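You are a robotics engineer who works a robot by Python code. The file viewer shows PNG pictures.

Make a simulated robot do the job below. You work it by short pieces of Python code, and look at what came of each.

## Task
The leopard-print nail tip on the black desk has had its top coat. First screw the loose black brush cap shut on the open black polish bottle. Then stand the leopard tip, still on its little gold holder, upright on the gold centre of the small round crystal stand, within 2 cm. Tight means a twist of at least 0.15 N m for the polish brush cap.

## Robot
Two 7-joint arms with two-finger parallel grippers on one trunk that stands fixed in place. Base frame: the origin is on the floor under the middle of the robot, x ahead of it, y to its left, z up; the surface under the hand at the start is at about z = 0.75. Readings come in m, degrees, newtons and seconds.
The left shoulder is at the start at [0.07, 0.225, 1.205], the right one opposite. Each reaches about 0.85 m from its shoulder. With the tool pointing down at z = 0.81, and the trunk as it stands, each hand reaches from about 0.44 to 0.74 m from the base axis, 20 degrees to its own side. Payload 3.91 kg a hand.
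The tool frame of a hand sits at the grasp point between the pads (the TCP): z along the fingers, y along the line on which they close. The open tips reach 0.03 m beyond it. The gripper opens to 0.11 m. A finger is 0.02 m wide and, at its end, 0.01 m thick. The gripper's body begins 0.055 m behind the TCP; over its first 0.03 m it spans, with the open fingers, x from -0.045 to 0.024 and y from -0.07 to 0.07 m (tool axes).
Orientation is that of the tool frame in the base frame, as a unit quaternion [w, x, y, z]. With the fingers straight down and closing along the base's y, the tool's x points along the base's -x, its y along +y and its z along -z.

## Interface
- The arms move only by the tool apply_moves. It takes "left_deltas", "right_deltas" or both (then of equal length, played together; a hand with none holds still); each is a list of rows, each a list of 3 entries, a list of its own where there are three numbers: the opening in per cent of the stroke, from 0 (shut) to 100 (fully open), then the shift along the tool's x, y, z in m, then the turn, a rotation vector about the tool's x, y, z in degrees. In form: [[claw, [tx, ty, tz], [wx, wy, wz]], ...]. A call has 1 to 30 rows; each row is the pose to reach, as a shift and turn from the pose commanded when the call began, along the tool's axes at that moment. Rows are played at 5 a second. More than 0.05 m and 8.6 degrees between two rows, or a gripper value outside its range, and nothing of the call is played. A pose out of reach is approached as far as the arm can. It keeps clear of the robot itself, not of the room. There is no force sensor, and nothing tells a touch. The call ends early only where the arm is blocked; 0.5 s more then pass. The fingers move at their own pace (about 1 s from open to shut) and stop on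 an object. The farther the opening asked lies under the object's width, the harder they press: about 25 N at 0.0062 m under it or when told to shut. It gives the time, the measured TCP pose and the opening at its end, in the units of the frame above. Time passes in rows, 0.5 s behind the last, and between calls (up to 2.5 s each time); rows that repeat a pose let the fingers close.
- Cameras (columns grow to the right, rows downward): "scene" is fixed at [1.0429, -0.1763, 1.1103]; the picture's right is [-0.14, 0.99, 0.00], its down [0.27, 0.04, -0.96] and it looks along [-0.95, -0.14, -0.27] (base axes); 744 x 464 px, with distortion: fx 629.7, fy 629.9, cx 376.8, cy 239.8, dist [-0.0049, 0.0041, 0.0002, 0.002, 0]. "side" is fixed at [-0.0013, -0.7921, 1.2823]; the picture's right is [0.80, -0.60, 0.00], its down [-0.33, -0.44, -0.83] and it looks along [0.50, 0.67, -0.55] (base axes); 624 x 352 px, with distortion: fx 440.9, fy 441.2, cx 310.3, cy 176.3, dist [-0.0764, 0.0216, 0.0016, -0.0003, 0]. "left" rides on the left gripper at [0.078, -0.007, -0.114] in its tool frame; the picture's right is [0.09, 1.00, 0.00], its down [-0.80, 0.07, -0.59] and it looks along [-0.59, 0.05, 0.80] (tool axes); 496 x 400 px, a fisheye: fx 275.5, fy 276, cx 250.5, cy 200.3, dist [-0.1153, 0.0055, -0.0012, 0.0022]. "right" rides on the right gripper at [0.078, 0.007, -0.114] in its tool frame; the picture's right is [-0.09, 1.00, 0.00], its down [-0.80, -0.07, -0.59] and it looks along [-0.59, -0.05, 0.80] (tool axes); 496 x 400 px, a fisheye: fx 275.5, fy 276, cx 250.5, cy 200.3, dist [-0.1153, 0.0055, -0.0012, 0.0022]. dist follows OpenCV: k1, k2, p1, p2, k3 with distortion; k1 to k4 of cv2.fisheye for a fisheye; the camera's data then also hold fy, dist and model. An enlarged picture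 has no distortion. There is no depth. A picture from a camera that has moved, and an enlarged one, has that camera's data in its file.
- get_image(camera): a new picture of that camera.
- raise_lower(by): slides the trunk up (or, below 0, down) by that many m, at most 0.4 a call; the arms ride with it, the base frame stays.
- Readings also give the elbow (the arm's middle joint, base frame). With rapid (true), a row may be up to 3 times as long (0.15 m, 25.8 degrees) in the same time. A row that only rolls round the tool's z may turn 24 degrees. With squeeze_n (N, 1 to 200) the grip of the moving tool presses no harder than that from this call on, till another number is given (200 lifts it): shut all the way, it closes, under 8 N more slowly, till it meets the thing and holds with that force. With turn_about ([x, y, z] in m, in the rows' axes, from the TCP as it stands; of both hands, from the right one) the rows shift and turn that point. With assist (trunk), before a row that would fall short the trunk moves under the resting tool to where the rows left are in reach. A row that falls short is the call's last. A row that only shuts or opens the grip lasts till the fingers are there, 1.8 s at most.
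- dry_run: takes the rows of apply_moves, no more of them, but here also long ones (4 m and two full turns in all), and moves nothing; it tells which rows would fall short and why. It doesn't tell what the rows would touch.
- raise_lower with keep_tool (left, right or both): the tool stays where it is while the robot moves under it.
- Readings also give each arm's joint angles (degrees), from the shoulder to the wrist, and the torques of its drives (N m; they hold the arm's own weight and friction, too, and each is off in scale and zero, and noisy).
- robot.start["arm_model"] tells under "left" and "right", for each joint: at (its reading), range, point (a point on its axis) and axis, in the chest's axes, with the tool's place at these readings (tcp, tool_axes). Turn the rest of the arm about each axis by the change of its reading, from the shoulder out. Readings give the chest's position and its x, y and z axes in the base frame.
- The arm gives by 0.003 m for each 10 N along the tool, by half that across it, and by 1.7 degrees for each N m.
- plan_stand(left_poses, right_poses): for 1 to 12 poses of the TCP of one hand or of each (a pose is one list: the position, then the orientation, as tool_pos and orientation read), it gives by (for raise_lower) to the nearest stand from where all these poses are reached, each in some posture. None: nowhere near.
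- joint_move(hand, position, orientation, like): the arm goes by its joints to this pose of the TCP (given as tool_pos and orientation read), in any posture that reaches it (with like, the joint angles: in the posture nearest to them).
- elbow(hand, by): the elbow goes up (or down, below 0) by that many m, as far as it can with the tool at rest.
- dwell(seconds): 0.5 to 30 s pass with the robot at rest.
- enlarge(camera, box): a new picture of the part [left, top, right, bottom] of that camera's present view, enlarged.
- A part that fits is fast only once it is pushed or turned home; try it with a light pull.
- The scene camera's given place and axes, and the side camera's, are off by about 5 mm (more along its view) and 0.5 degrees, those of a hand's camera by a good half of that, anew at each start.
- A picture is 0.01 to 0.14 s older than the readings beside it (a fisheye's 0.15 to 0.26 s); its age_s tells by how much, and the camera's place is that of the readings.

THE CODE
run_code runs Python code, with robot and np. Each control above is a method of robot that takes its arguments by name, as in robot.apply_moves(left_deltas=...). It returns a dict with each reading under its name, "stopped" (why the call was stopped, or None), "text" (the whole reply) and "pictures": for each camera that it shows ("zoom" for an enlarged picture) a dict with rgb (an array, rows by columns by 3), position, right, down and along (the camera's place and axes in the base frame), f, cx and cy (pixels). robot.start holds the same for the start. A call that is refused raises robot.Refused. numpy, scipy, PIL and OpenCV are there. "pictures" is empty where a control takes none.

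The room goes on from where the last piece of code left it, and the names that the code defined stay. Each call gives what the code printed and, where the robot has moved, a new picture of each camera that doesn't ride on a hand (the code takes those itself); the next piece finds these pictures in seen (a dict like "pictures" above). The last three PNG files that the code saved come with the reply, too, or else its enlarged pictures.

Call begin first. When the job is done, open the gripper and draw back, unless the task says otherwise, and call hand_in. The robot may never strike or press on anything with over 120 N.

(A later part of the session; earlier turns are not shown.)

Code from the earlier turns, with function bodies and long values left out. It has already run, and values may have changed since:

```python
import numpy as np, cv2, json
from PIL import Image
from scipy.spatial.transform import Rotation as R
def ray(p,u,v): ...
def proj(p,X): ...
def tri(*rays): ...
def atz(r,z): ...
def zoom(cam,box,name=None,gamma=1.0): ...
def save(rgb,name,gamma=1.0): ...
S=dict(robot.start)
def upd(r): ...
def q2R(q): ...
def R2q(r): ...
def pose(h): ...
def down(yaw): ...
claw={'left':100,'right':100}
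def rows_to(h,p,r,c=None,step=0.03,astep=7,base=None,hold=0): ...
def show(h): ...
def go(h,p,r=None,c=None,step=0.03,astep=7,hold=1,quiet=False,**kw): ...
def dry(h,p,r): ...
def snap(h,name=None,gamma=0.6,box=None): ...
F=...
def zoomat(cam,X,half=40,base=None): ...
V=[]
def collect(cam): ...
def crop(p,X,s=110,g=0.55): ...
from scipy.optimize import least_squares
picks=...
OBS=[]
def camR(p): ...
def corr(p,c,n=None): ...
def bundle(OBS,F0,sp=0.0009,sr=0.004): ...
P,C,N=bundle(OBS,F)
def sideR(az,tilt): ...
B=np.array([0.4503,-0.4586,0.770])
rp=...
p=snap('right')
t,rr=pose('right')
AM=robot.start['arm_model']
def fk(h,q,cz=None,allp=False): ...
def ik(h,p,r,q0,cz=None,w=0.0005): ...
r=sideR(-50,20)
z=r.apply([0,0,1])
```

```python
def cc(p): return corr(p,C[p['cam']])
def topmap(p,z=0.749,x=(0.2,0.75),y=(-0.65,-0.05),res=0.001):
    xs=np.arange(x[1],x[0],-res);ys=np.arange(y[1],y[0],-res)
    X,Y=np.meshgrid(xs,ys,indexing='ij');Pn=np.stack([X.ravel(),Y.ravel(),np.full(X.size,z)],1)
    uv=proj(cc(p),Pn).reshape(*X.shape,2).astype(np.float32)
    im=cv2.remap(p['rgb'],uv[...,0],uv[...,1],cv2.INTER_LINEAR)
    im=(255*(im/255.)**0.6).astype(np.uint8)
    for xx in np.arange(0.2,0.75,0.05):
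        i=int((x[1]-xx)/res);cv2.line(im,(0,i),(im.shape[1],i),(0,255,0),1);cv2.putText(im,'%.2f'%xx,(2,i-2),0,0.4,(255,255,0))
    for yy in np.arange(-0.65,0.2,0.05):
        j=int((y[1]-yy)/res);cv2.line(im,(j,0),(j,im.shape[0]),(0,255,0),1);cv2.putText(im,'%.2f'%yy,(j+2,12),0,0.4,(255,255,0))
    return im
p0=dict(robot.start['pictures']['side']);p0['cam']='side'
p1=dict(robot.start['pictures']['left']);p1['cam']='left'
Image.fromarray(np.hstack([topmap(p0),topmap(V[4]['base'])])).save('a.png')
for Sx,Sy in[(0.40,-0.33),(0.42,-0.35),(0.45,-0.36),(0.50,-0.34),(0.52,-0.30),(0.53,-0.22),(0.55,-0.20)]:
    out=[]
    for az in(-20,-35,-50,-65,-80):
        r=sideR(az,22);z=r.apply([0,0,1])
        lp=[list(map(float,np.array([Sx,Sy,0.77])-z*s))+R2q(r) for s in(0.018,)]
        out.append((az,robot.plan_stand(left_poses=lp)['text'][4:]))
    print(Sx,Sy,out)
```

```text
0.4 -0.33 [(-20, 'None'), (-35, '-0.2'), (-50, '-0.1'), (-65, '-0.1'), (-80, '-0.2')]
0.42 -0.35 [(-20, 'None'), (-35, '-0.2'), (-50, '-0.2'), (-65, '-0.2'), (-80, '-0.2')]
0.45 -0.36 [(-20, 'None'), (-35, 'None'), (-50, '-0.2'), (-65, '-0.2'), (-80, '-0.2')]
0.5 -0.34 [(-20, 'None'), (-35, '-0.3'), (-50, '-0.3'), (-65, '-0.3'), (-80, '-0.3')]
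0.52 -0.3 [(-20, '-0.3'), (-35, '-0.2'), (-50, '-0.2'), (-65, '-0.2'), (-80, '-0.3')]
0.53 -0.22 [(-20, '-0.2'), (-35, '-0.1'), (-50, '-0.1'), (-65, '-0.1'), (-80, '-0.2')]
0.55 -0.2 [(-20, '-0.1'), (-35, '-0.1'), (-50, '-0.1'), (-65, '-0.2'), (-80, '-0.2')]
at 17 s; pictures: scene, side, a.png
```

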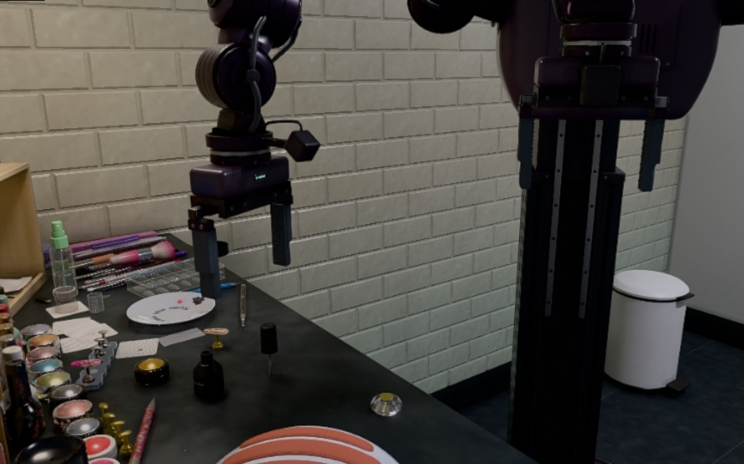

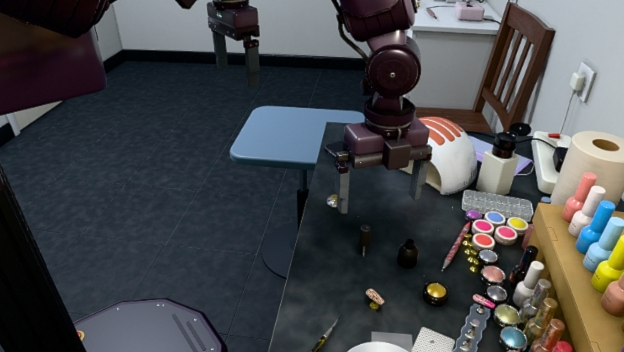

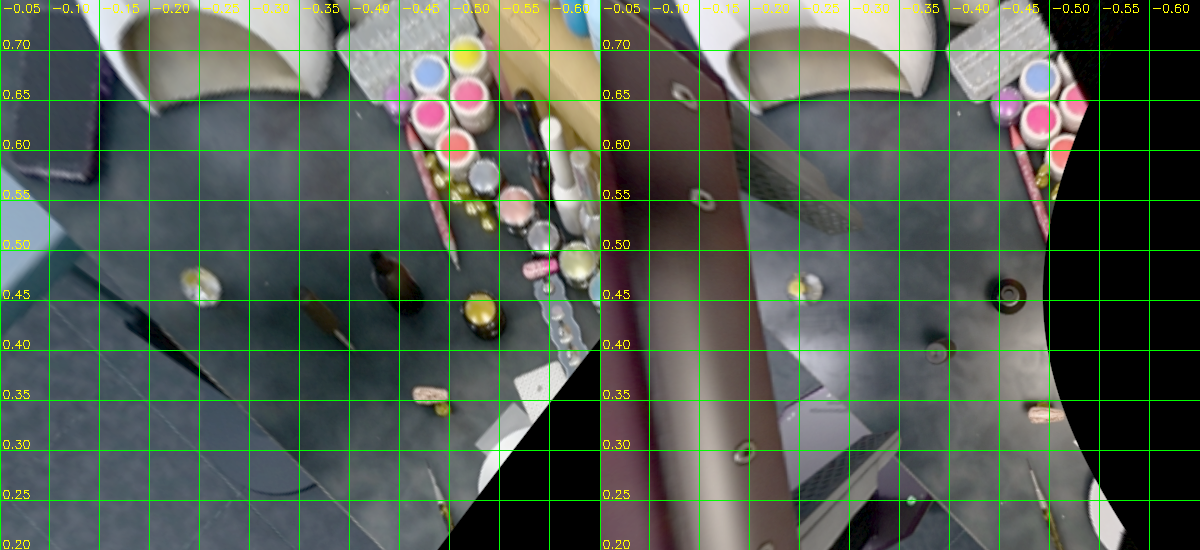

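```python
SP=np.array([0.395,-0.315,0.768])
rL=sideR(-48,15);zL=rL.apply([0,0,1])
for cz in(1.1,1.05,1.0,0.95):
    for s in(0.018,0.09):
        q,e,ea=ik('left',SP-zL*s,rL,np.array([55,-10,-90,70,0,-30,-110.]),cz);print(cz,'L',q.round(0),round(e,4),round(ea,1),fk('left',q,cz,True)[3])
    for Pp in([0.395,-0.315,0.823],[0.395,-0.315,0.89],[0.45,-0.4586,0.795],[0.3426,-0.486,0.79],[0.459,-0.256,0.80]):
        q,e,ea=ik('right',np.array(Pp),down(180),np.array([-32,132,-4,110,-40,20,-50.]),cz);print(cz,'R',q.round(0),round(e,4),round(ea,1),fk('right',q,cz,True)[3])
lp=[list(map(float,SP-zL*s))+R2q(rL) for s in(0.018,0.09)]
rp=[[0.395,-0.315,zz]+R2q(down(y)) for zz,y in((0.823,270),(0.823,0),(0.88,270))]
print(robot.plan_stand(left_poses=lp,right_poses=rp)['text'])
```

```text
1.1 L [  51.   -7. -112.   82.   35.  -42. -126.] 0.0 0.0 [0.2942 0.1715 0.907 ]
1.1 L [  49.    1. -115.   98.   48.  -46. -139.] 0.0 0.0 [0.2911 0.2125 0.8966]
1.1 R [-32. 138.   9. 123. -43.  17. -32.] 0.0 0.0 [ 0.2057 -0.4242  1.2793]
1.1 R [-20. 139.   9. 124. -48.  27. -33.] 0.0 0.0 [ 0.1652 -0.4202  1.3076]
1.1 R [-40. 134.  -1.  97. -37.  27. -53.] 0.0 0.0 [ 0.2204 -0.44    1.2462]
1.1 R [-19. 130. -26. 113. -33.  19. -59.] 0.0 0.0 [ 0.1481 -0.4592  1.271 ]
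1.1 R [-50. 146.  25. 110. -43.  19. -26.] 0.0 0.0 [ 0.2752 -0.385   1.2505]
1.05 L [  57.   -6. -110.   90.   31.  -48. -123.] 0.0 0.0 [0.3149 0.1765 0.8824]
1.05 L [  59.   -0. -116.  105.   46.  -55. -134.] 0.0 0.0 [0.3231 0.2062 0.8886]
1.05 R [-23. 138.   9. 124. -47.  24. -32.] 0.0 0.0 [ 0.1752 -0.4217  1.2512]
1.05 R [-12. 140.  10. 124. -52.  35. -34.] 0.0 0.0 [ 0.138  -0.4134  1.2739]
1.05 R [-32. 136.  -3.  99. -41.  31. -54.] 0.0 0.0 [ 0.2    -0.4342  1.222 ]
1.05 R [-10. 135. -28. 115. -35.  25. -59.] 0.0 0.0 [ 0.1252 -0.4422  1.25  ]
1.05 R [-41. 146.  25. 112. -46.  25. -25.] 0.0 0.0 [ 0.2512 -0.3851  1.2285]
1.0 L [  62.   -5. -105.   96.   25.  -54. -119.] 0.0 0.0 [0.3304 0.1808 0.8563]
1.0 L [  72.   -1. -115.  111.   35.  -64. -118.] 0.0 0.0 [0.3528 0.201  0.9004]
1.0 R [-14. 140.   9. 124. -51.  32. -33.] 0.0 0.0 [ 0.1468 -0.4161  1.2187]
1.0 R [ -6. 143.  11. 122. -56.  43. -36.] 0.0 0.0 [ 0.1152 -0.403   1.2378]
1.0 R [-25. 138.  -4. 100. -45.  36. -56.] 0.0 0.0 [ 0.1816 -0.4242  1.1952]
1.0 R [ -3. 140. -29. 116. -39.  32. -60.] 0.0 0.0 [ 0.1014 -0.4251  1.2219]
1.0 R [-34. 146.  25. 112. -50.  31. -26.] 0.0 0.0 [ 0.2271 -0.3849  1.2002]
0.95 L [  65.   -4.  -98.  100.   15.  -58. -115.] 0.0 0.0 [0.3382 0.1842 0.8202]
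0.95 L [  73.    1. -105.  116.   20.  -68. -111.] 0.0 0.0 [0.3561 0.2131 0.8579]
0.95 R [ -8. 142.  10. 123. -55.  40. -35.] 0.0 0.0 [ 0.1224 -0.407   1.1832]
0.95 R [ -2. 146.  12. 118. -61.  51. -40.] 0.0 0.0 [ 0.098  -0.3884  1.2006]
0.95 R [-19. 142.  -5.  99. -48.  43. -57.] 0.0 0.0 [ 0.1662 -0.4104  1.166 ]
0.95 R [  2. 144. -27. 116. -44.  39. -62.] 0.0 0.0 [ 0.0799 -0.4084  1.1877]
0.95 R [-28. 146.  27. 111. -55.  37. -29.] 0.0 0.0 [ 0.2058 -0.3844  1.1656]
by: -0.1
at 17 s; pictures: scene, side
```

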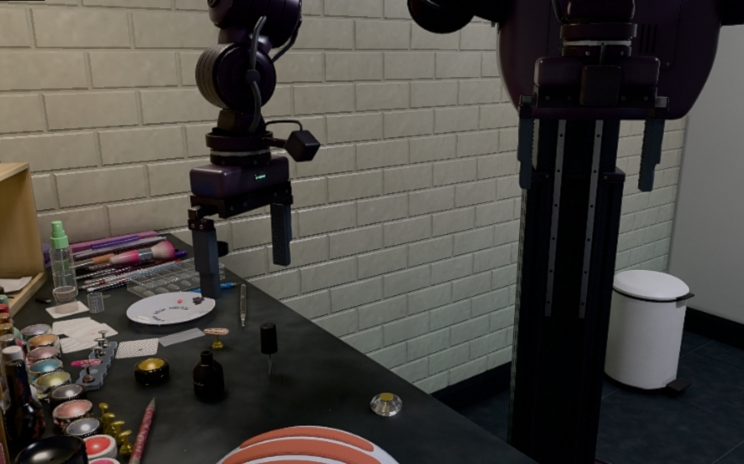

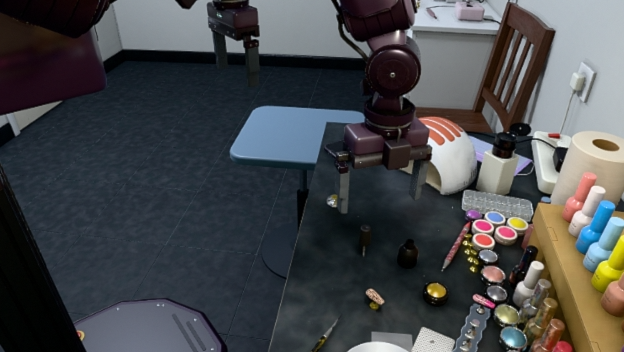

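```python
r=upd(robot.raise_lower(by=-0.11,keep_tool='both'));print(r['text'])
CMD={h:pose(h) for h in('left','right')};LOG={'left':[],'right':[]}
def mv(h,p=None,r=None,c=None,step=0.03,astep=7,hold=1,quiet=False,**kw):
    p=CMD[h][0] if p is None else np.array(p,float); r=CMD[h][1] if r is None else r
    if c is not None: claw[h]=c
    rows=rows_to(h,p,r,None,step,astep,base=CMD[h],hold=hold)
    assert len(rows)<=30,len(rows)
    res=upd(robot.apply_moves(**{h+'_deltas':rows},**kw))
    if res['stopped']:
        print(res['text']);CMD[h]=pose(h);LOG[h]=[]
    else:
        CMD[h]=(p,r)
    a,b=pose(h);e=np.r_[(a-p)*1000,(b*r.inv()).as_rotvec(degrees=True)];LOG[h].append(e)
    if not quiet: print(h,'t',S['t'],'cmd',p,'err',e.round(1),'gap',S[h+'_finger_gap'],'q',S[h+'_joint angles'])
    return res
def recentre(h,n=None):
    e=np.mean(LOG[h][-n:] if n else LOG[h],0);p,r=CMD[h]
    CMD[h]=(p+e[:3]/1000,R.from_rotvec(e[3:],degrees=True)*r);LOG[h]=[x-e for x in LOG[h]];print('recentre',e.round(2))
mv('right',[0.43,-0.44,0.89],down(215),c=55)
mv('right',[0.4503,-0.4586,0.88],down(180))
mv('right',[0.4503,-0.4586,0.87])
mv('right',[0.4503,-0.4586,0.86])
mv('right',[0.4503,-0.4586,0.85])
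def fingerpts(h,pz=None,gap=None):
    t,r=pz or pose(h);g=(gap if gap is not None else S[h+'_finger_gap'])/2
    return [t+r.apply([x,s*(g+y),0.03]) for s in(1,-1) for x,y in((0.01,0),(-0.01,0),(-0.01,0.01),(0.01,0.01))]
def over(p,pts,name=None,g=0.55,col=(255,0,0)):
    im=(255*(p['rgb']/255.)**g).astype(np.uint8)
    for u,v in proj(cc(p),np.array(pts)):
        if abs(u)<5000 and abs(v)<5000: cv2.circle(im,(int(round(u)),int(round(v))),2,col,-1)
    if name: Image.fromarray(im).save(name)
    return im
fp=fingerpts('right')+[P['mouth']]
za=zoomat('scene',[0.45,-0.4586,0.80],70);over(za,fp,'a.png')
zb=zoomat('side',[0.45,-0.4586,0.80],70);over(zb,fp,'b.png')
zc=zoomat('right',[0.45,-0.4586,0.82],85);over(zc,fp,'c.png');
```

```text
t: 19.2
left_tool_pos: [0.3702, -0.0618, 1.0046]
left_orientation: [0.0, 0.0, 1.0, 0.001]
left_finger_gap: 0.1099
left_joint angles: [139.7, 3.4, -106.8, 102.5, -64.3, 45.4, -167.8]
left_joint torques: [15.45, 5.23, 2.7, -4.02, 0.17, 0.01, 0.11]
left_elbow: [0.2687, 0.2226, 1.3208]
right_tool_pos: [0.4094, -0.4203, 0.9021]
right_orientation: [-0.003, 0.82, 0.572, -0.002]
right_finger_gap: 0.1101
right_joint angles: [-13.8, 138.5, -6.7, 113.2, -47.0, 33.2, -119.9]
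right_joint torques: [9.45, 7.73, 4.03, -4.38, 0.07, 0.01, -0.05]
right_elbow: [0.1433, -0.423, 1.3106]
trunk travel left (down, up): [-0.59, 0.35]
chest position: [0.0034, -0.0023, 1.098]
chest axes: [[1.0, 0.0, -0.0033], [0.0, 1.0, 0.0019], [0.0033, -0.0019, 1.0]]
right t 20.6 cmd [ 0.43 -0.44  0.89] err [ 0.5  0.8 -1.3 -0.3 -0.3 -0.1] gap 0.0607 q [-19.4, 131.4, -0.1, 106.2, -54.8, 29.8, -91.4]
right t 22.1 cmd [ 0.4503 -0.4586  0.88  ] err [-0.1 -0.6 -1.  -0.2  0.  -0.2] gap 0.0607 q [-26.3, 128.2, 5.7, 98.8, -58.7, 28.9, -61.6]
right t 22.8 cmd [ 0.4503 -0.4586  0.87  ] err [-0.8  0.3 -0.9 -0.3 -0.2  0. ] gap 0.0607 q [-27.5, 127.8, 5.8, 98.8, -57.7, 27.9, -61.3]
right t 23.4 cmd [ 0.4503 -0.4586  0.86  ] err [ 1.2 -0.1 -2.7 -0.3 -0.2  0. ] gap 0.0607 q [-29.2, 127.4, 6.1, 98.7, -56.5, 27.0, -60.9]
right t 24.2 cmd [ 0.4503 -0.4586  0.85  ] err [-0.1  0.  -2.5 -0.3 -0.2  0. ] gap 0.0607 q [-30.7, 127.0, 6.2, 98.6, -55.5, 26.1, -60.6]
at 24 s; pictures: scene, side, a.png, b.png, c.png
```

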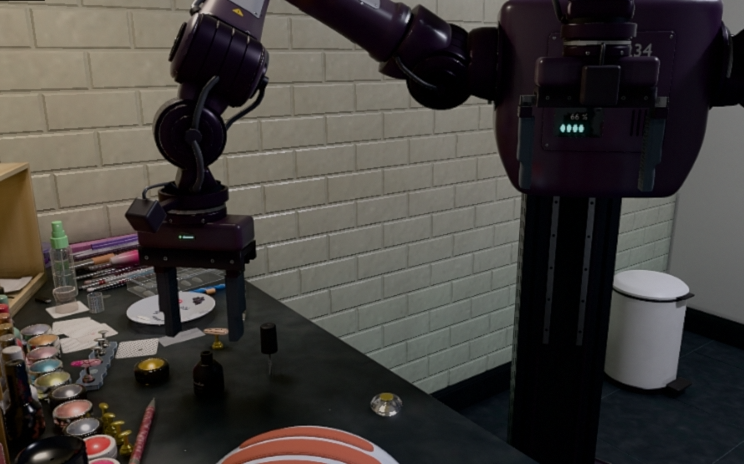

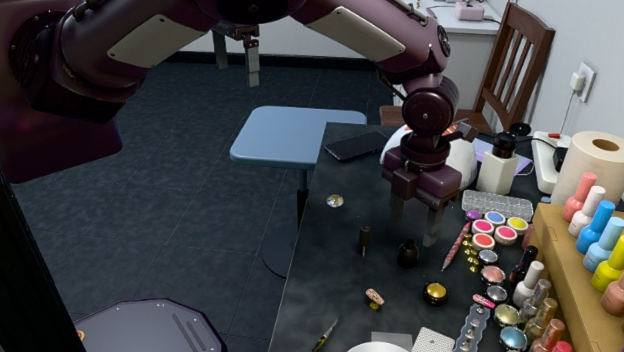

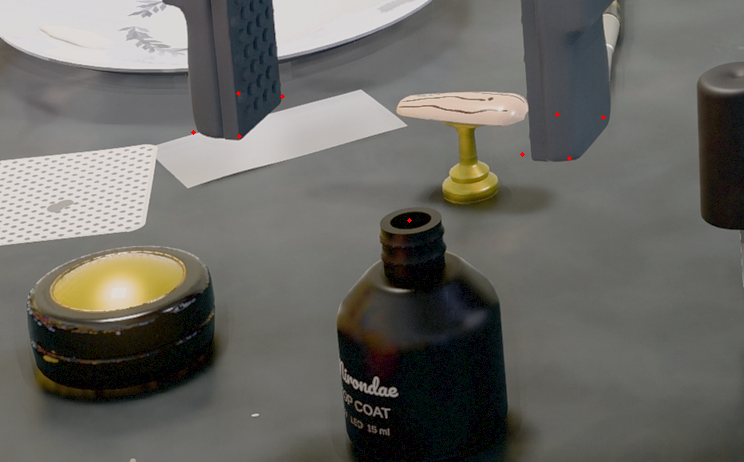

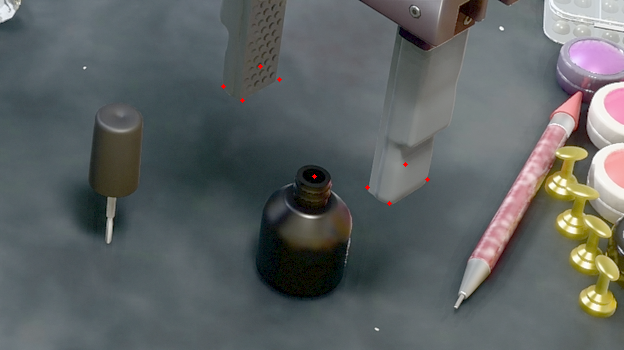

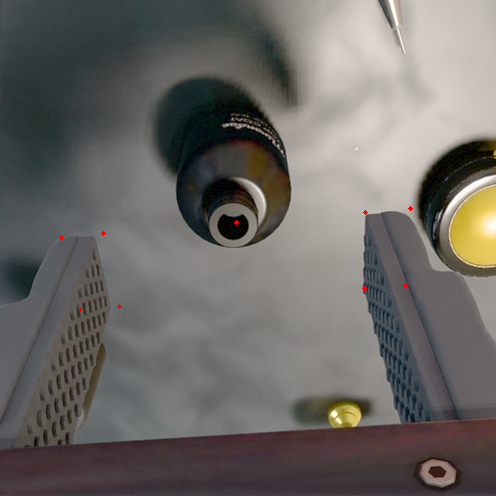

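```python
REF={'scene':za,'side':zb,'right':zc}
def width(p,px,X): return px/p['f']*((np.array(X)-cc(p)['position'])@p['along'])
print('bottle dia',width(za,170*0.99,[0.45,-0.4586,0.77]),width(zb,94,[0.45,-0.4586,0.77]),'cap',width(zb,49,P['cap']))
recentre('right')
mv('right',[0.4503,-0.4586,0.82],down(180),step=0.015)
mv('right',[0.4503,-0.4586,0.789],step=0.01)
fp=fingerpts('right')+[P['mouth']]
za=zoomat('scene',[0.45,-0.4586,0.79],70);over(za,fp,'a.png')
zb=zoomat('side',[0.45,-0.4586,0.79],70);over(zb,fp,'b.png')
zc=zoomat('right',[0.45,-0.4586,0.78],85);over(zc,fp,'c.png');
```

```text
bottle dia 0.03545318481101203 0.03569990952837137 cap 0.01838357088914646
recentre [ 0.14  0.08 -1.68 -0.3  -0.2  -0.06]
right t 25.1 cmd [ 0.4503 -0.4586  0.82  ] err [ 0.3 -0.6  1.5  0.3 -0.  -0.1] gap 0.0607 q [-35.4, 126.3, 7.1, 97.4, -52.3, 24.5, -60.1]
right t 26.3 cmd [ 0.4503 -0.4586  0.789 ] err [ 0.6  1.   0.1  0.3  0.1 -0.1] gap 0.0607 q [-41.0, 125.9, 8.2, 96.4, -48.7, 22.1, -59.1]
at 26 s; pictures: scene, side, a.png, b.png, c.png
```

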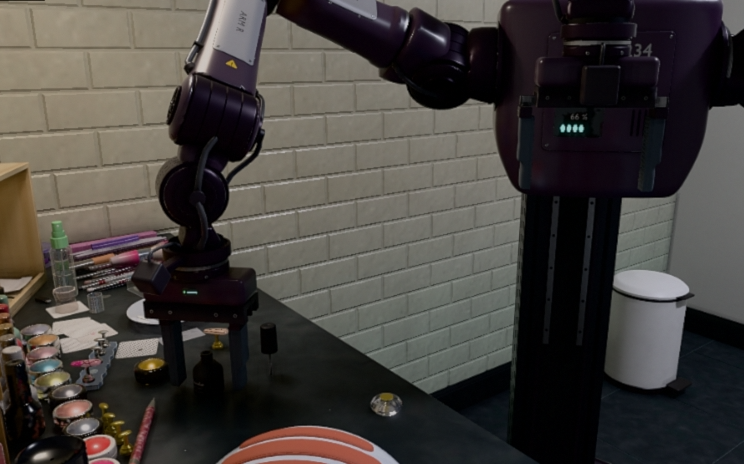

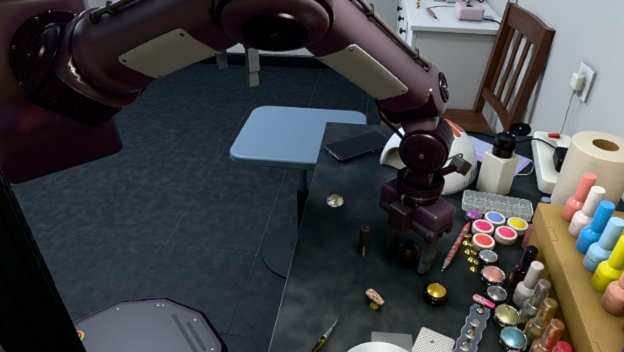

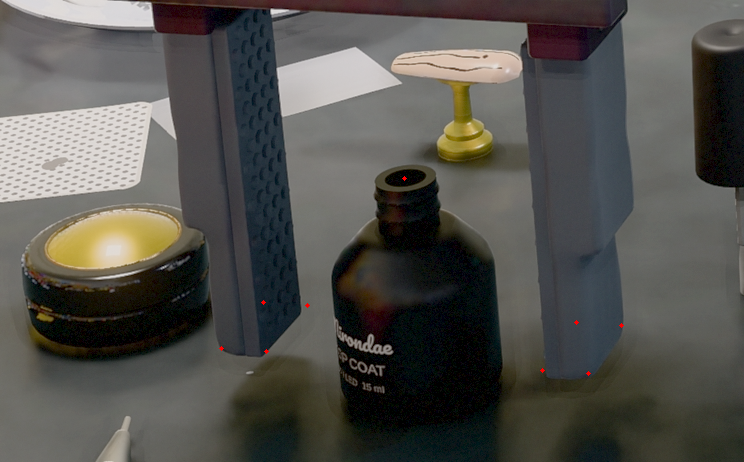

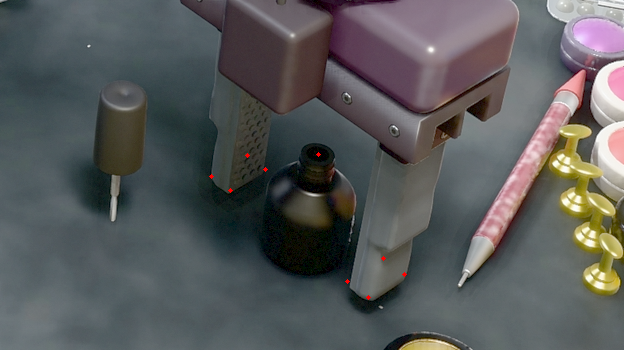

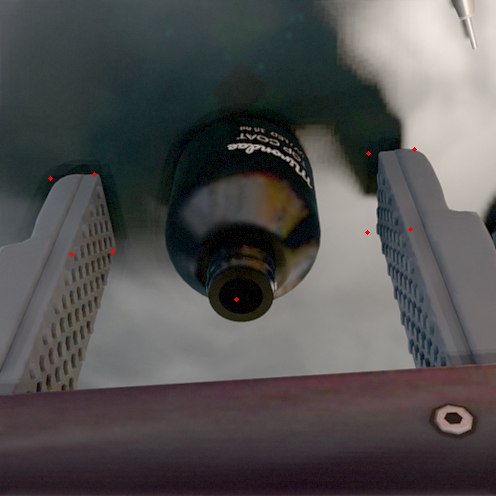

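```python
mv('right',c=0,hold=3,squeeze_n=15)
g0=zoomat('scene',[0.45,-0.4586,0.79],70)
mv('right',[0.4503,-0.4586,0.80],step=0.006)
mv('right',[0.4503,-0.4586,0.875],step=0.015)
za=zoomat('scene',[0.45,-0.4586,0.86],70);over(za,fingerpts('right'),'b.png');save(g0['rgb'],'a.png',0.55)
```

```text
right t 28.7 cmd [ 0.4503 -0.4586  0.789 ] err [ 0.8  1.   0.5  0.2 -0.  -0.1] gap 0.0318 q [-41.0, 125.9, 8.2, 96.4, -48.6, 22.1, -59.1]
right t 29.5 cmd [ 0.4503 -0.4586  0.8   ] err [-0.5  1.9 -0.2  0.3 -0.  -0.1] gap 0.0318 q [-39.0, 126.0, 7.7, 96.9, -49.7, 22.8, -59.4]
right t 31.0 cmd [ 0.4503 -0.4586  0.875 ] err [-0.8  0.   0.   0.3 -0.  -0.1] gap 0.0318 q [-26.6, 127.7, 6.0, 98.5, -58.8, 29.2, -62.1]
at 31 s; pictures: scene, side, b.png, a.png
```

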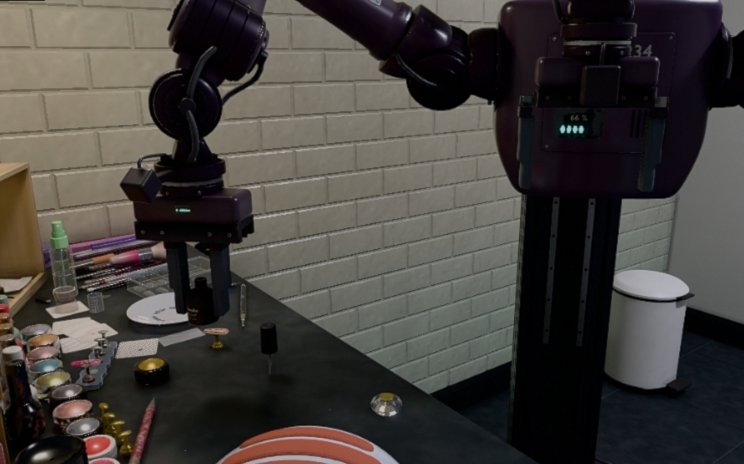

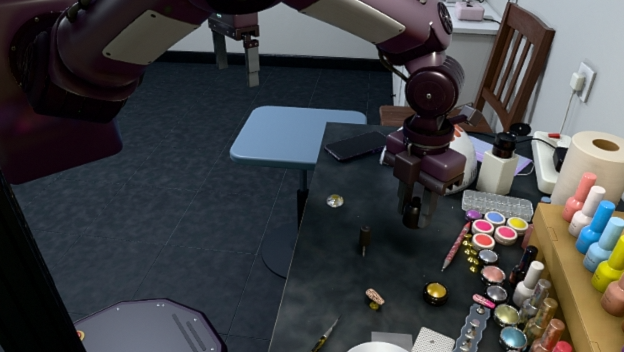

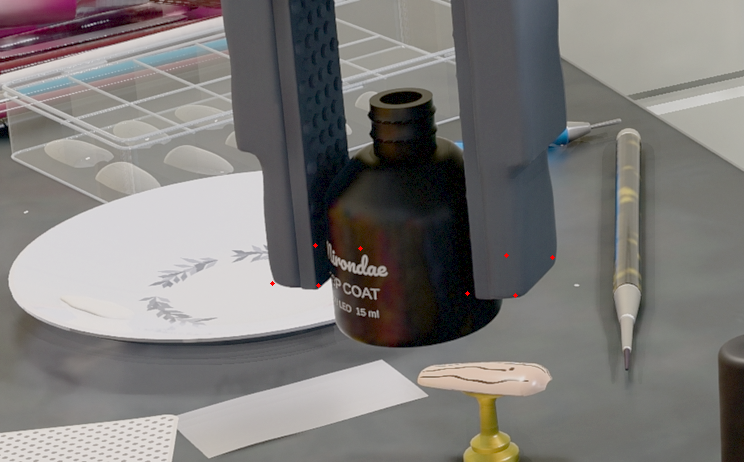

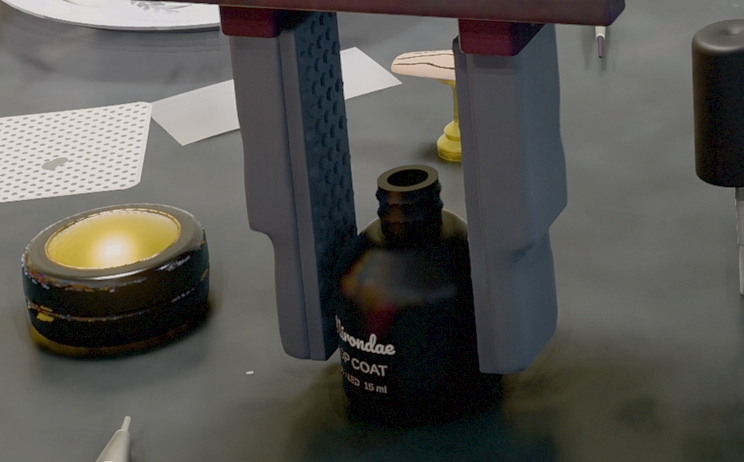

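```python
mv('right',[0.44,-0.36,0.875],step=0.02)
mv('right',[0.395,-0.315,0.87],step=0.02)
mv('right',[0.395,-0.315,0.80],step=0.014)
mv('right',[0.395,-0.315,0.7885],step=0.003,hold=2)
za=zoomat('scene',[0.395,-0.315,0.78],70);over(za,fingerpts('right'),'a.png')
zb=zoomat('side',[0.395,-0.315,0.78],70);over(zb,fingerpts('right'),'b.png');
```

```text
right t 32.5 cmd [ 0.44  -0.36   0.875] err [ 0.2 -0.2  2.   0.3 -0.  -0.1] gap 0.0318 q [-28.5, 130.6, 15.9, 111.4, -58.5, 25.5, -45.2]
right t 34.0 cmd [ 0.395 -0.315  0.87 ] err [ 0.8 -0.2  0.9  0.3 -0.  -0.1] gap 0.0318 q [-24.9, 128.4, 17.6, 123.8, -59.5, 21.3, -35.8]
right t 35.6 cmd [ 0.395 -0.315  0.8  ] err [-0.1  1.7  1.5  0.3 -0.  -0.1] gap 0.0318 q [-37.7, 128.9, 16.9, 121.9, -51.3, 11.9, -35.2]
right t 36.9 cmd [ 0.395  -0.315   0.7885] err [ 0.3 -0.7  0.8  0.3 -0.  -0.1] gap 0.0318 q [-40.1, 129.3, 16.9, 121.0, -49.9, 10.6, -35.3]
at 37 s; pictures: scene, side, a.png, b.png
```

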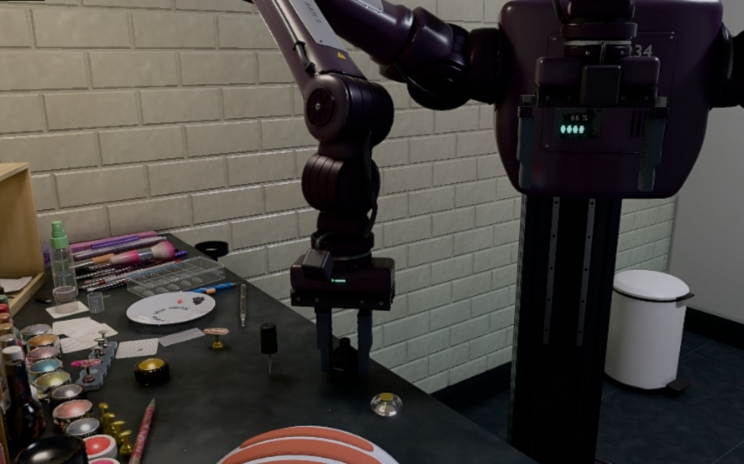

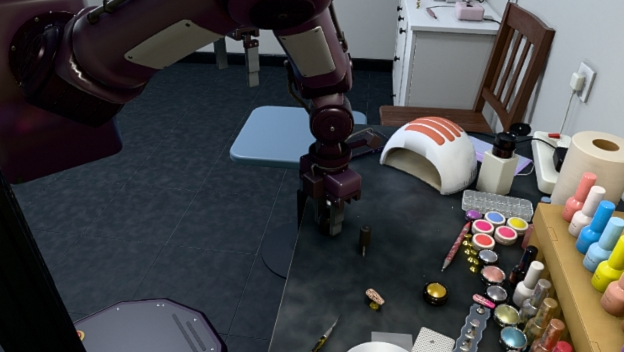

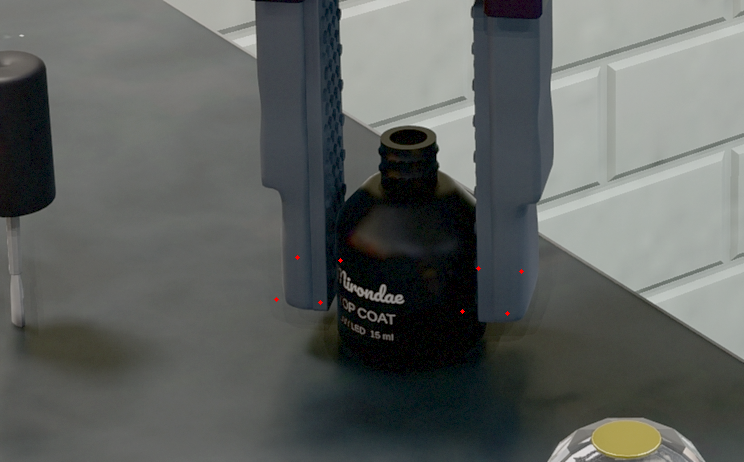

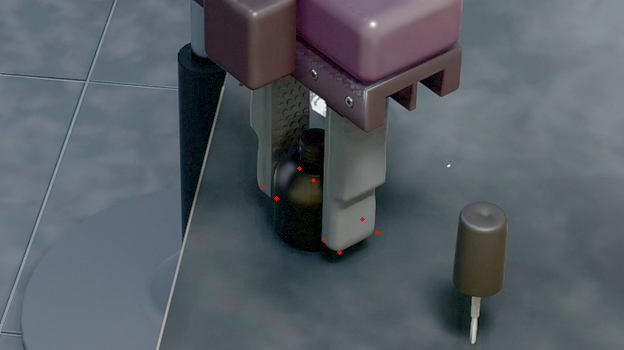

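```python
mv('right',c=48,hold=2)
mv('right',[0.395,-0.315,0.865],step=0.015)
F['mouth2']=np.array([0.395,-0.315,0.7957])
m1=zoomat('scene',F['mouth2'],30);m2=zoomat('side',F['mouth2'],30);m3=zoomat('right',F['mouth2'],30)
mv('right',[0.4027,-0.4023,0.865],c=32,step=0.02)
mv('right',[0.4027,-0.4023,0.85],step=0.01)
fp=fingerpts('right',CMD['right'])+[P['cap']]
za=zoomat('scene',[0.4027,-0.4023,0.80],70);zb=zoomat('side',[0.4027,-0.4023,0.80],60);zc=zoomat('right',[0.4027,-0.4023,0.815],60)
Image.fromarray(np.hstack([over(za,fp),over(zc,fp)[:za['rgb'].shape[0]]])).save('a.png');over(zb,fp,'b.png')
Image.fromarray(np.hstack([crop(cc(m),F['mouth2'],150) for m in(m1,m2,m3)])).save('c.png')
```

```text
right t 38.3 cmd [ 0.395  -0.315   0.7885] err [ 0.1 -0.6  0.8  0.3  0.1 -0.1] gap 0.0529 q [-40.0, 129.2, 16.9, 121.0, -49.9, 10.7, -35.3]
right t 40.2 cmd [ 0.395 -0.315  0.865] err [ 0.4  0.2 -0.6  0.3  0.1 -0.1] gap 0.0529 q [-26.3, 127.9, 18.0, 123.8, -59.3, 20.1, -35.8]
right t 41.6 cmd [ 0.4027 -0.4023  0.865 ] err [0.7 1.7 0.7 0.5 0.1 0.1] gap 0.0353 q [-18.5, 122.7, 5.3, 114.5, -61.9, 21.7, -53.2]
right t 42.7 cmd [ 0.4027 -0.4023  0.85  ] err [1.2 1.4 0.7 0.3 0.1 0.1] gap 0.0353 q [-21.2, 122.3, 5.4, 114.1, -60.2, 20.0, -52.9]
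at 43 s; pictures: scene, side, a.png, b.png, c.png
```

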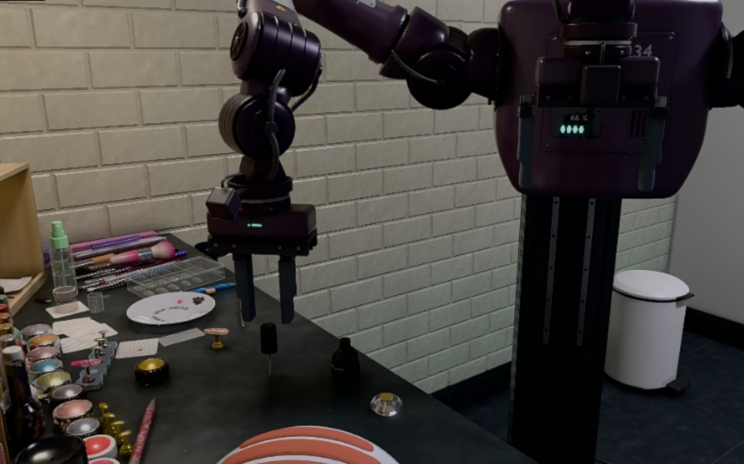

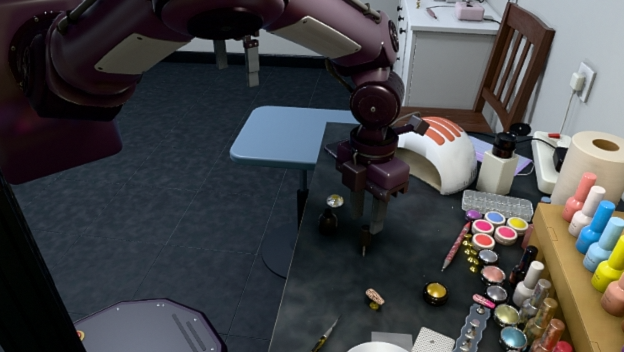

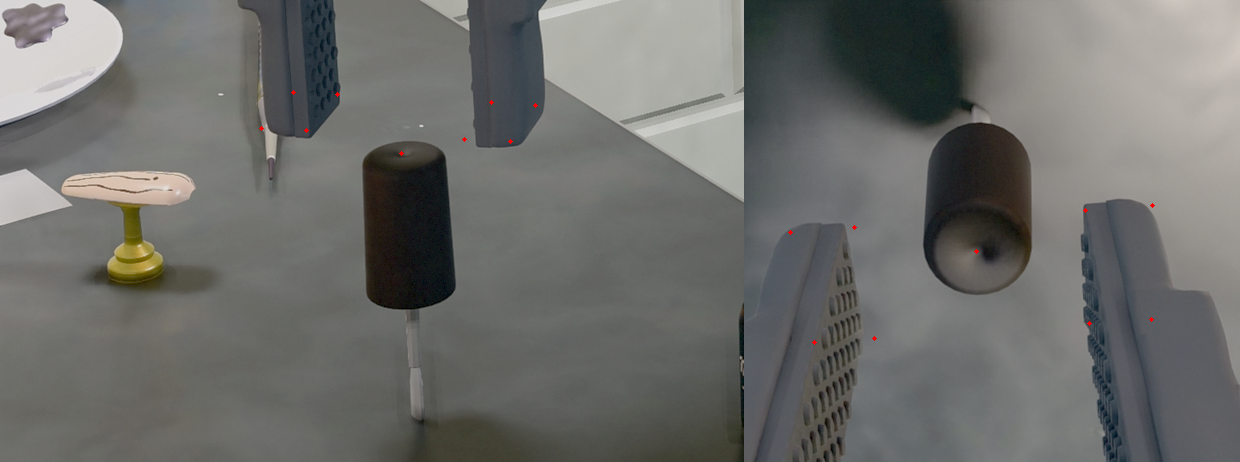

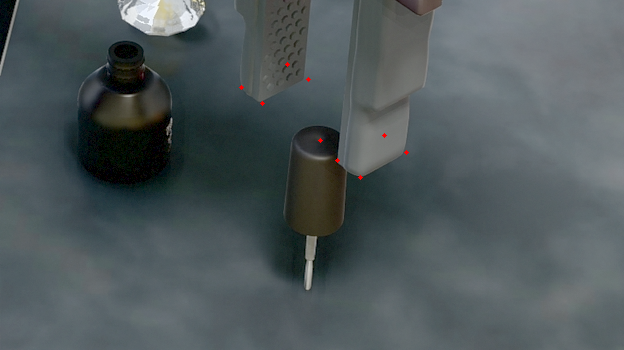

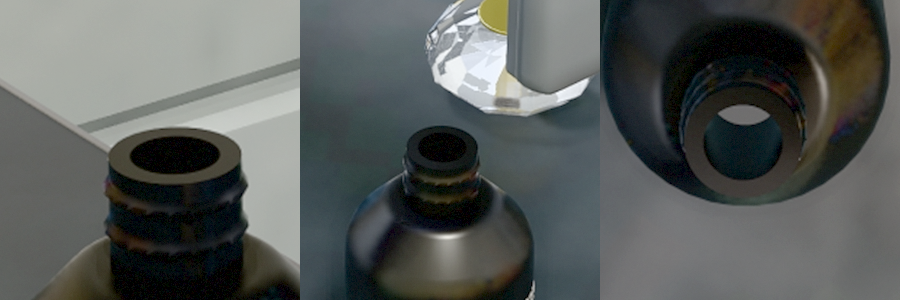

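```python
def cpick(m,X,a,b,s=150):
    q=cc(m);u,v=proj(q,X)[0];return ray(q,round(u)-s+a,round(v)-s+b)
M2,e=tri(cpick(m1,F['mouth2'],175,155),cpick(m2,F['mouth2'],143,148),cpick(m3,F['mouth2'],143,142));print(M2,e)
mv('right',[0.4027,-0.4029,0.814],step=0.008,hold=2)
fp=fingerpts('right',CMD['right'])+[P['cap']]
za=zoomat('scene',[0.4027,-0.4023,0.79],55);zb=zoomat('side',[0.4027,-0.4023,0.79],50);zc=zoomat('right',[0.4027,-0.4023,0.795],70)
Image.fromarray(np.hstack([over(za,fp),over(zc,fp)[:za['rgb'].shape[0]]])).save('a.png');over(zb,fp,'b.png');
```

```text
[ 0.3951 -0.3134  0.7951] [0.0008, 0.0003, 0.001]
right t 44.2 cmd [ 0.4027 -0.4029  0.814 ] err [0.  0.4 0.3 0.3 0.1 0.1] gap 0.0353 q [-27.5, 121.4, 5.9, 113.2, -56.1, 16.1, -52.5]
at 44 s; pictures: scene, side, a.png, b.png
```

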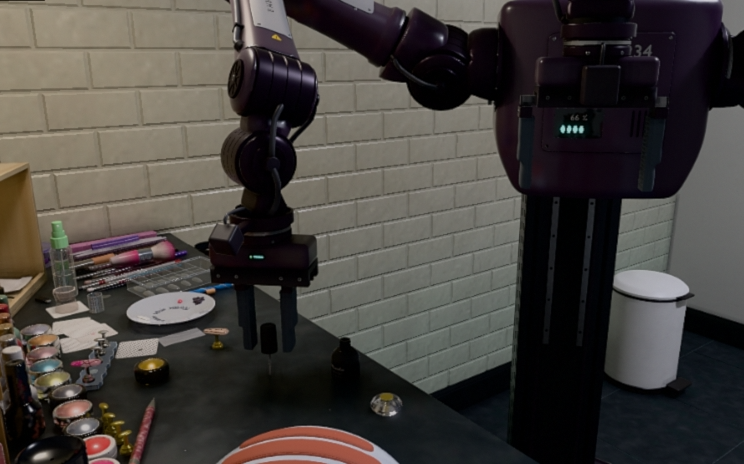

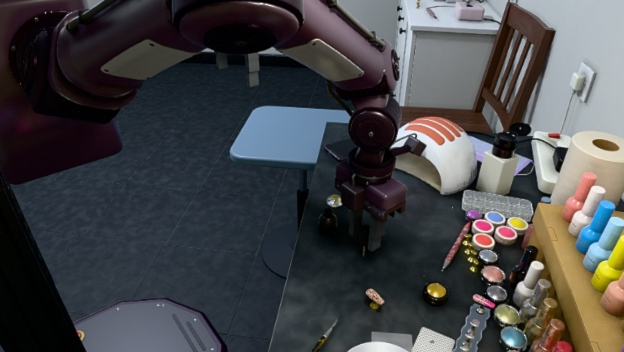

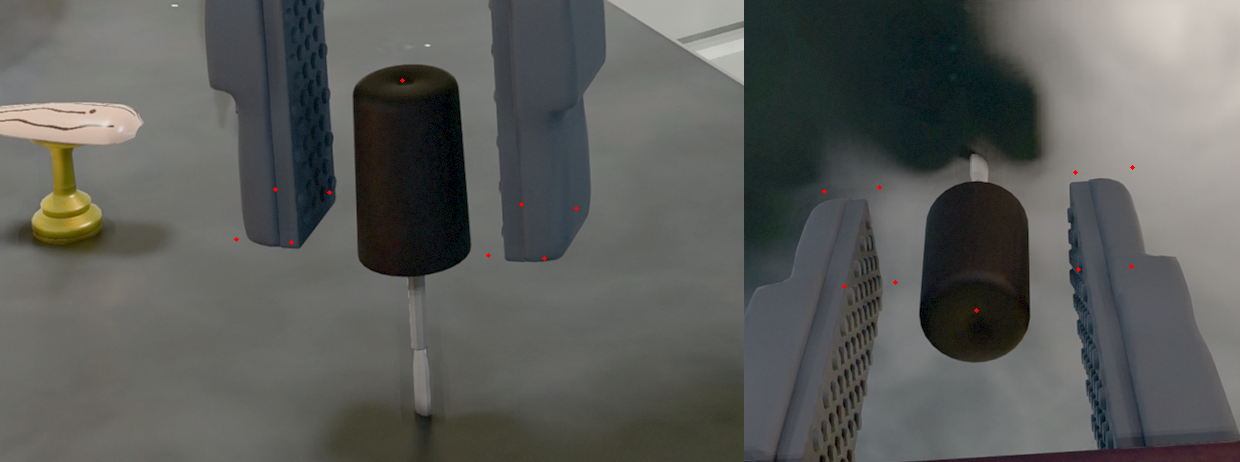

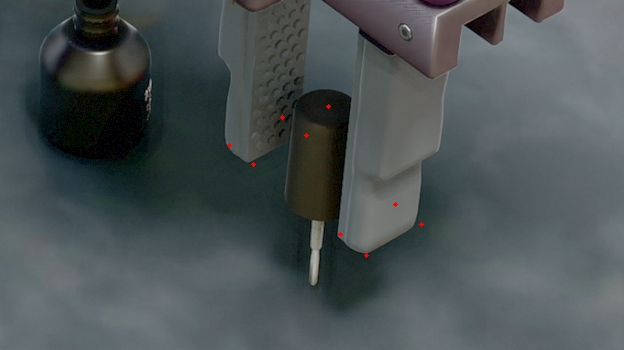

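```python
mv('right',[0.4027,-0.4037,0.814],hold=2)
mv('right',c=0,hold=3,squeeze_n=15)
za=zoomat('scene',[0.4027,-0.4023,0.79],55);zc=zoomat('right',[0.4027,-0.4023,0.795],70)
Image.fromarray(np.hstack([over(za,fp),over(zc,fp)[:za['rgb'].shape[0]]])).save('a.png')
if S['right_finger_gap']>0.012:
    mv('right',[0.4027,-0.4037,0.825],step=0.005)
    mv('right',[0.4027,-0.4037,0.90],step=0.015)
    za=zoomat('scene',[0.4027,-0.4023,0.875],55);zc=zoomat('right',[0.4027,-0.4023,0.881],70)
    Image.fromarray(np.hstack([over(za,fp),over(zc,fp)[:za['rgb'].shape[0]]])).save('b.png')
```

```text
right t 44.9 cmd [ 0.4027 -0.4037  0.814 ] err [-0.1 -1.4  0.6  0.3  0.1  0.1] gap 0.0353 q [-27.5, 121.3, 5.7, 113.0, -56.1, 16.1, -52.8]
right t 46.9 cmd [ 0.4027 -0.4037  0.814 ] err [-0.3 -0.9  0.3  0.1 -0.1  0.1] gap 0.0183 q [-27.4, 121.4, 5.7, 113.3, -56.0, 15.7, -52.6]
right t 48.0 cmd [ 0.4027 -0.4037  0.825 ] err [ 0.8  0.   0.8  0.1 -0.1  0.1] gap 0.0183 q [-25.3, 121.6, 5.4, 113.5, -57.3, 16.9, -52.8]
right t 49.8 cmd [ 0.4027 -0.4037  0.9   ] err [ 2.3  0.6  1.4  0.2 -0.1  0.1] gap 0.0183 q [-13.3, 124.6, 5.2, 114.5, -65.4, 25.9, -54.0]
at 50 s; pictures: scene, side, a.png, b.png
```

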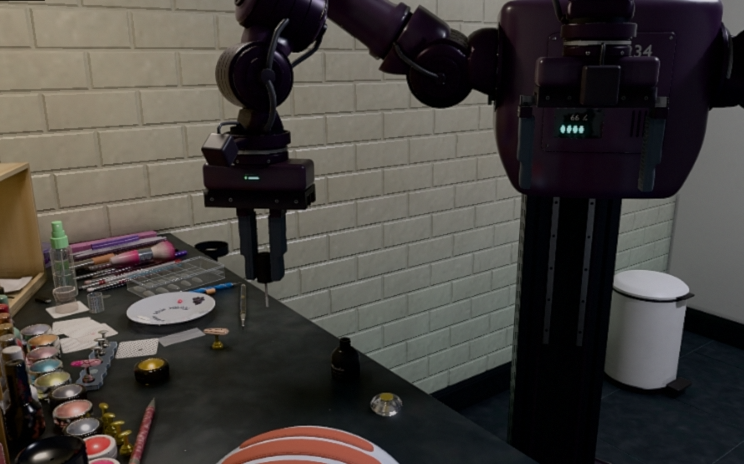

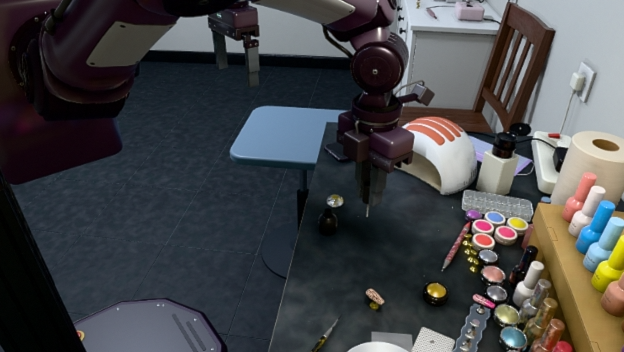

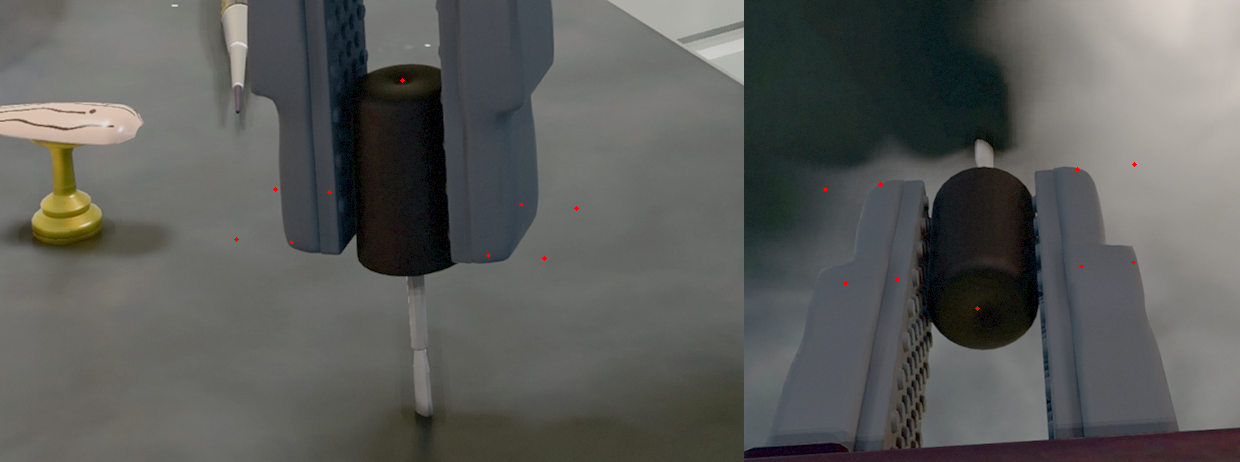

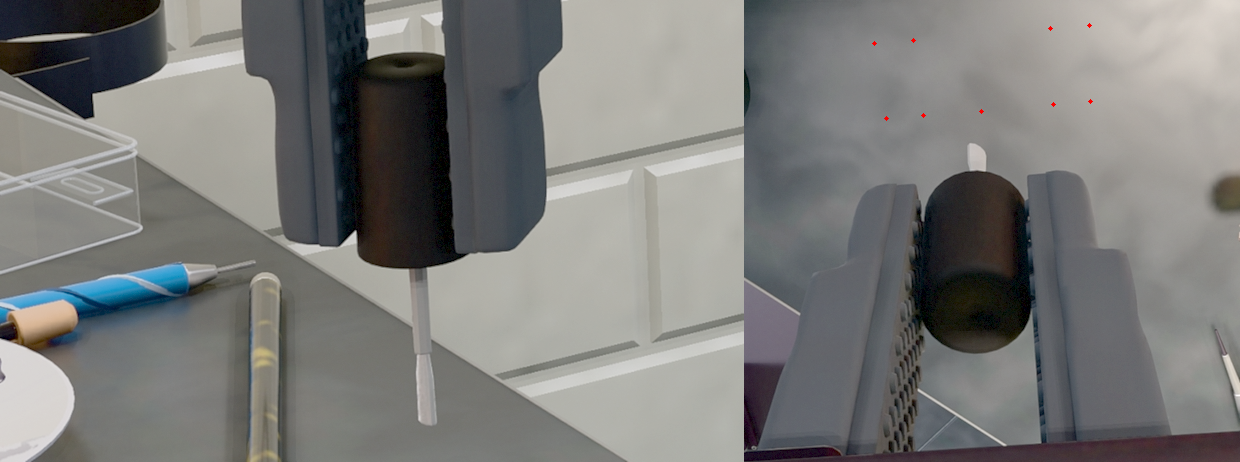

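```python
LP=np.array([0.33,-0.14,0.90])
cz=S['chest position'][2]
q1,e,ea=ik('left',LP,rL,np.array([60,5,-115,110,50,-55,-135.]));print(q1.round(0),e,ea)
q0=np.array(S['left_joint angles'])
for s in np.linspace(0,1,9):
    a=fk('left',q0+(q1-q0)*s,None,True);print(round(s,2),a[3].round(2),a[5].round(2),a[7].round(2))
print(fk('right',S['right_joint angles'],None,True)[3:])
```

```text
[  67.   18. -119.  131.   55.  -57. -144.] 2.3869916855014476e-07 5.360718258486119e-05
0.0 [0.27 0.22 1.32] [ 0.37 -0.06  1.2 ] [ 0.37 -0.06  1.01]
0.12 [0.3  0.23 1.29] [ 0.37 -0.06  1.14] [ 0.37 -0.1   0.95]
0.25 [0.33 0.25 1.25] [ 0.36 -0.06  1.09] [ 0.35 -0.15  0.92]
0.38 [0.35 0.26 1.2 ] [ 0.34 -0.06  1.04] [ 0.32 -0.2   0.91]
0.5 [0.36 0.27 1.16] [ 0.31 -0.06  1.01] [ 0.3  -0.23  0.92]
0.62 [0.37 0.28 1.11] [ 0.28 -0.05  0.98] [ 0.29 -0.24  0.94]
0.75 [0.36 0.28 1.06] [ 0.25 -0.04  0.97] [ 0.3  -0.22  0.95]
0.88 [0.35 0.29 1.02] [ 0.23 -0.02  0.96] [ 0.32 -0.19  0.94]
1.0 [0.33 0.3  0.97] [ 0.21 -0.    0.95] [ 0.33 -0.14  0.9 ]
[array([ 0.1295, -0.4696,  1.2568]), array([ 0.3803, -0.3736,  1.1595]), array([ 0.3998, -0.4   ,  1.0921]), array([ 0.4   , -0.4001,  1.0371]), array([ 0.4003, -0.4001,  0.9021])]
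at 50 s; pictures: none, as the robot has not moved
```

```python
mv('right',[0.42,-0.47,0.92],step=0.02)
mv('left',c=58,hold=2)
LP=np.array([0.36,-0.16,0.89])
q1,e,ea=ik('left',LP,rL,np.array([60,5,-115,110,50,-55,-135.]));print(q1.round(0),e,ea)
r=upd(robot.joint_move(hand='left',position=LP.tolist(),orientation=R2q(rL),like=q1.round(1).tolist()));print(r['text'])
CMD['left']=(LP,rL);LOG['left']=[]
p=snap('left','a.png')
```

```text
right t 51.0 cmd [ 0.42 -0.47  0.92] err [-0.7 -1.   0.1  0.2 -0.1  0.1] gap 0.0183 q [-13.2, 126.4, 0.2, 102.1, -66.1, 31.1, -66.7]
left t 53.0 cmd [ 0.3702 -0.0618  1.0046] err [-1.7  1.8  0.3 -0.   0.2  0.1] gap 0.0636 q [140.1, 3.7, -106.7, 102.6, -64.6, 45.9, -168.0]
[  66.   20. -112.  125.   40.  -55. -133.] 2.375638303400026e-07 0.00015007986410991197
t: 56.1
left_tool_pos: [0.3592, -0.1594, 0.8904]
left_orientation: [0.248, 0.725, -0.321, 0.557]
left_finger_gap: 0.0636
left_joint angles: [65.3, 19.9, -112.6, 125.6, 41.7, -54.5, -134.2]
left_joint torques: [15.8, -2.48, 4.05, 4.19, 1.26, 0.87, 0.02]
left_elbow: [0.325, 0.3086, 0.9678]
right_tool_pos: [0.4197, -0.4709, 0.9203]
right_orientation: [-0.001, 1.0, 0.001, 0.001]
right_finger_gap: 0.0183
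right_joint angles: [-13.6, 125.7, 1.0, 101.8, -67.0, 30.6, -67.1]
right_joint torques: [9.85, 9.47, 5.41, -3.98, -0.02, 0.11, -0.08]
right_elbow: [0.1294, -0.47, 1.2591]
trunk travel left (down, up): [-0.59, 0.35]
chest position: [0.0035, -0.0015, 1.0943]
chest axes: [[1.0, 0.0, -0.0032], [0.0, 1.0, 0.0019], [0.0032, -0.0019, 1.0]]
at 56 s; pictures: scene, side, a.png
```

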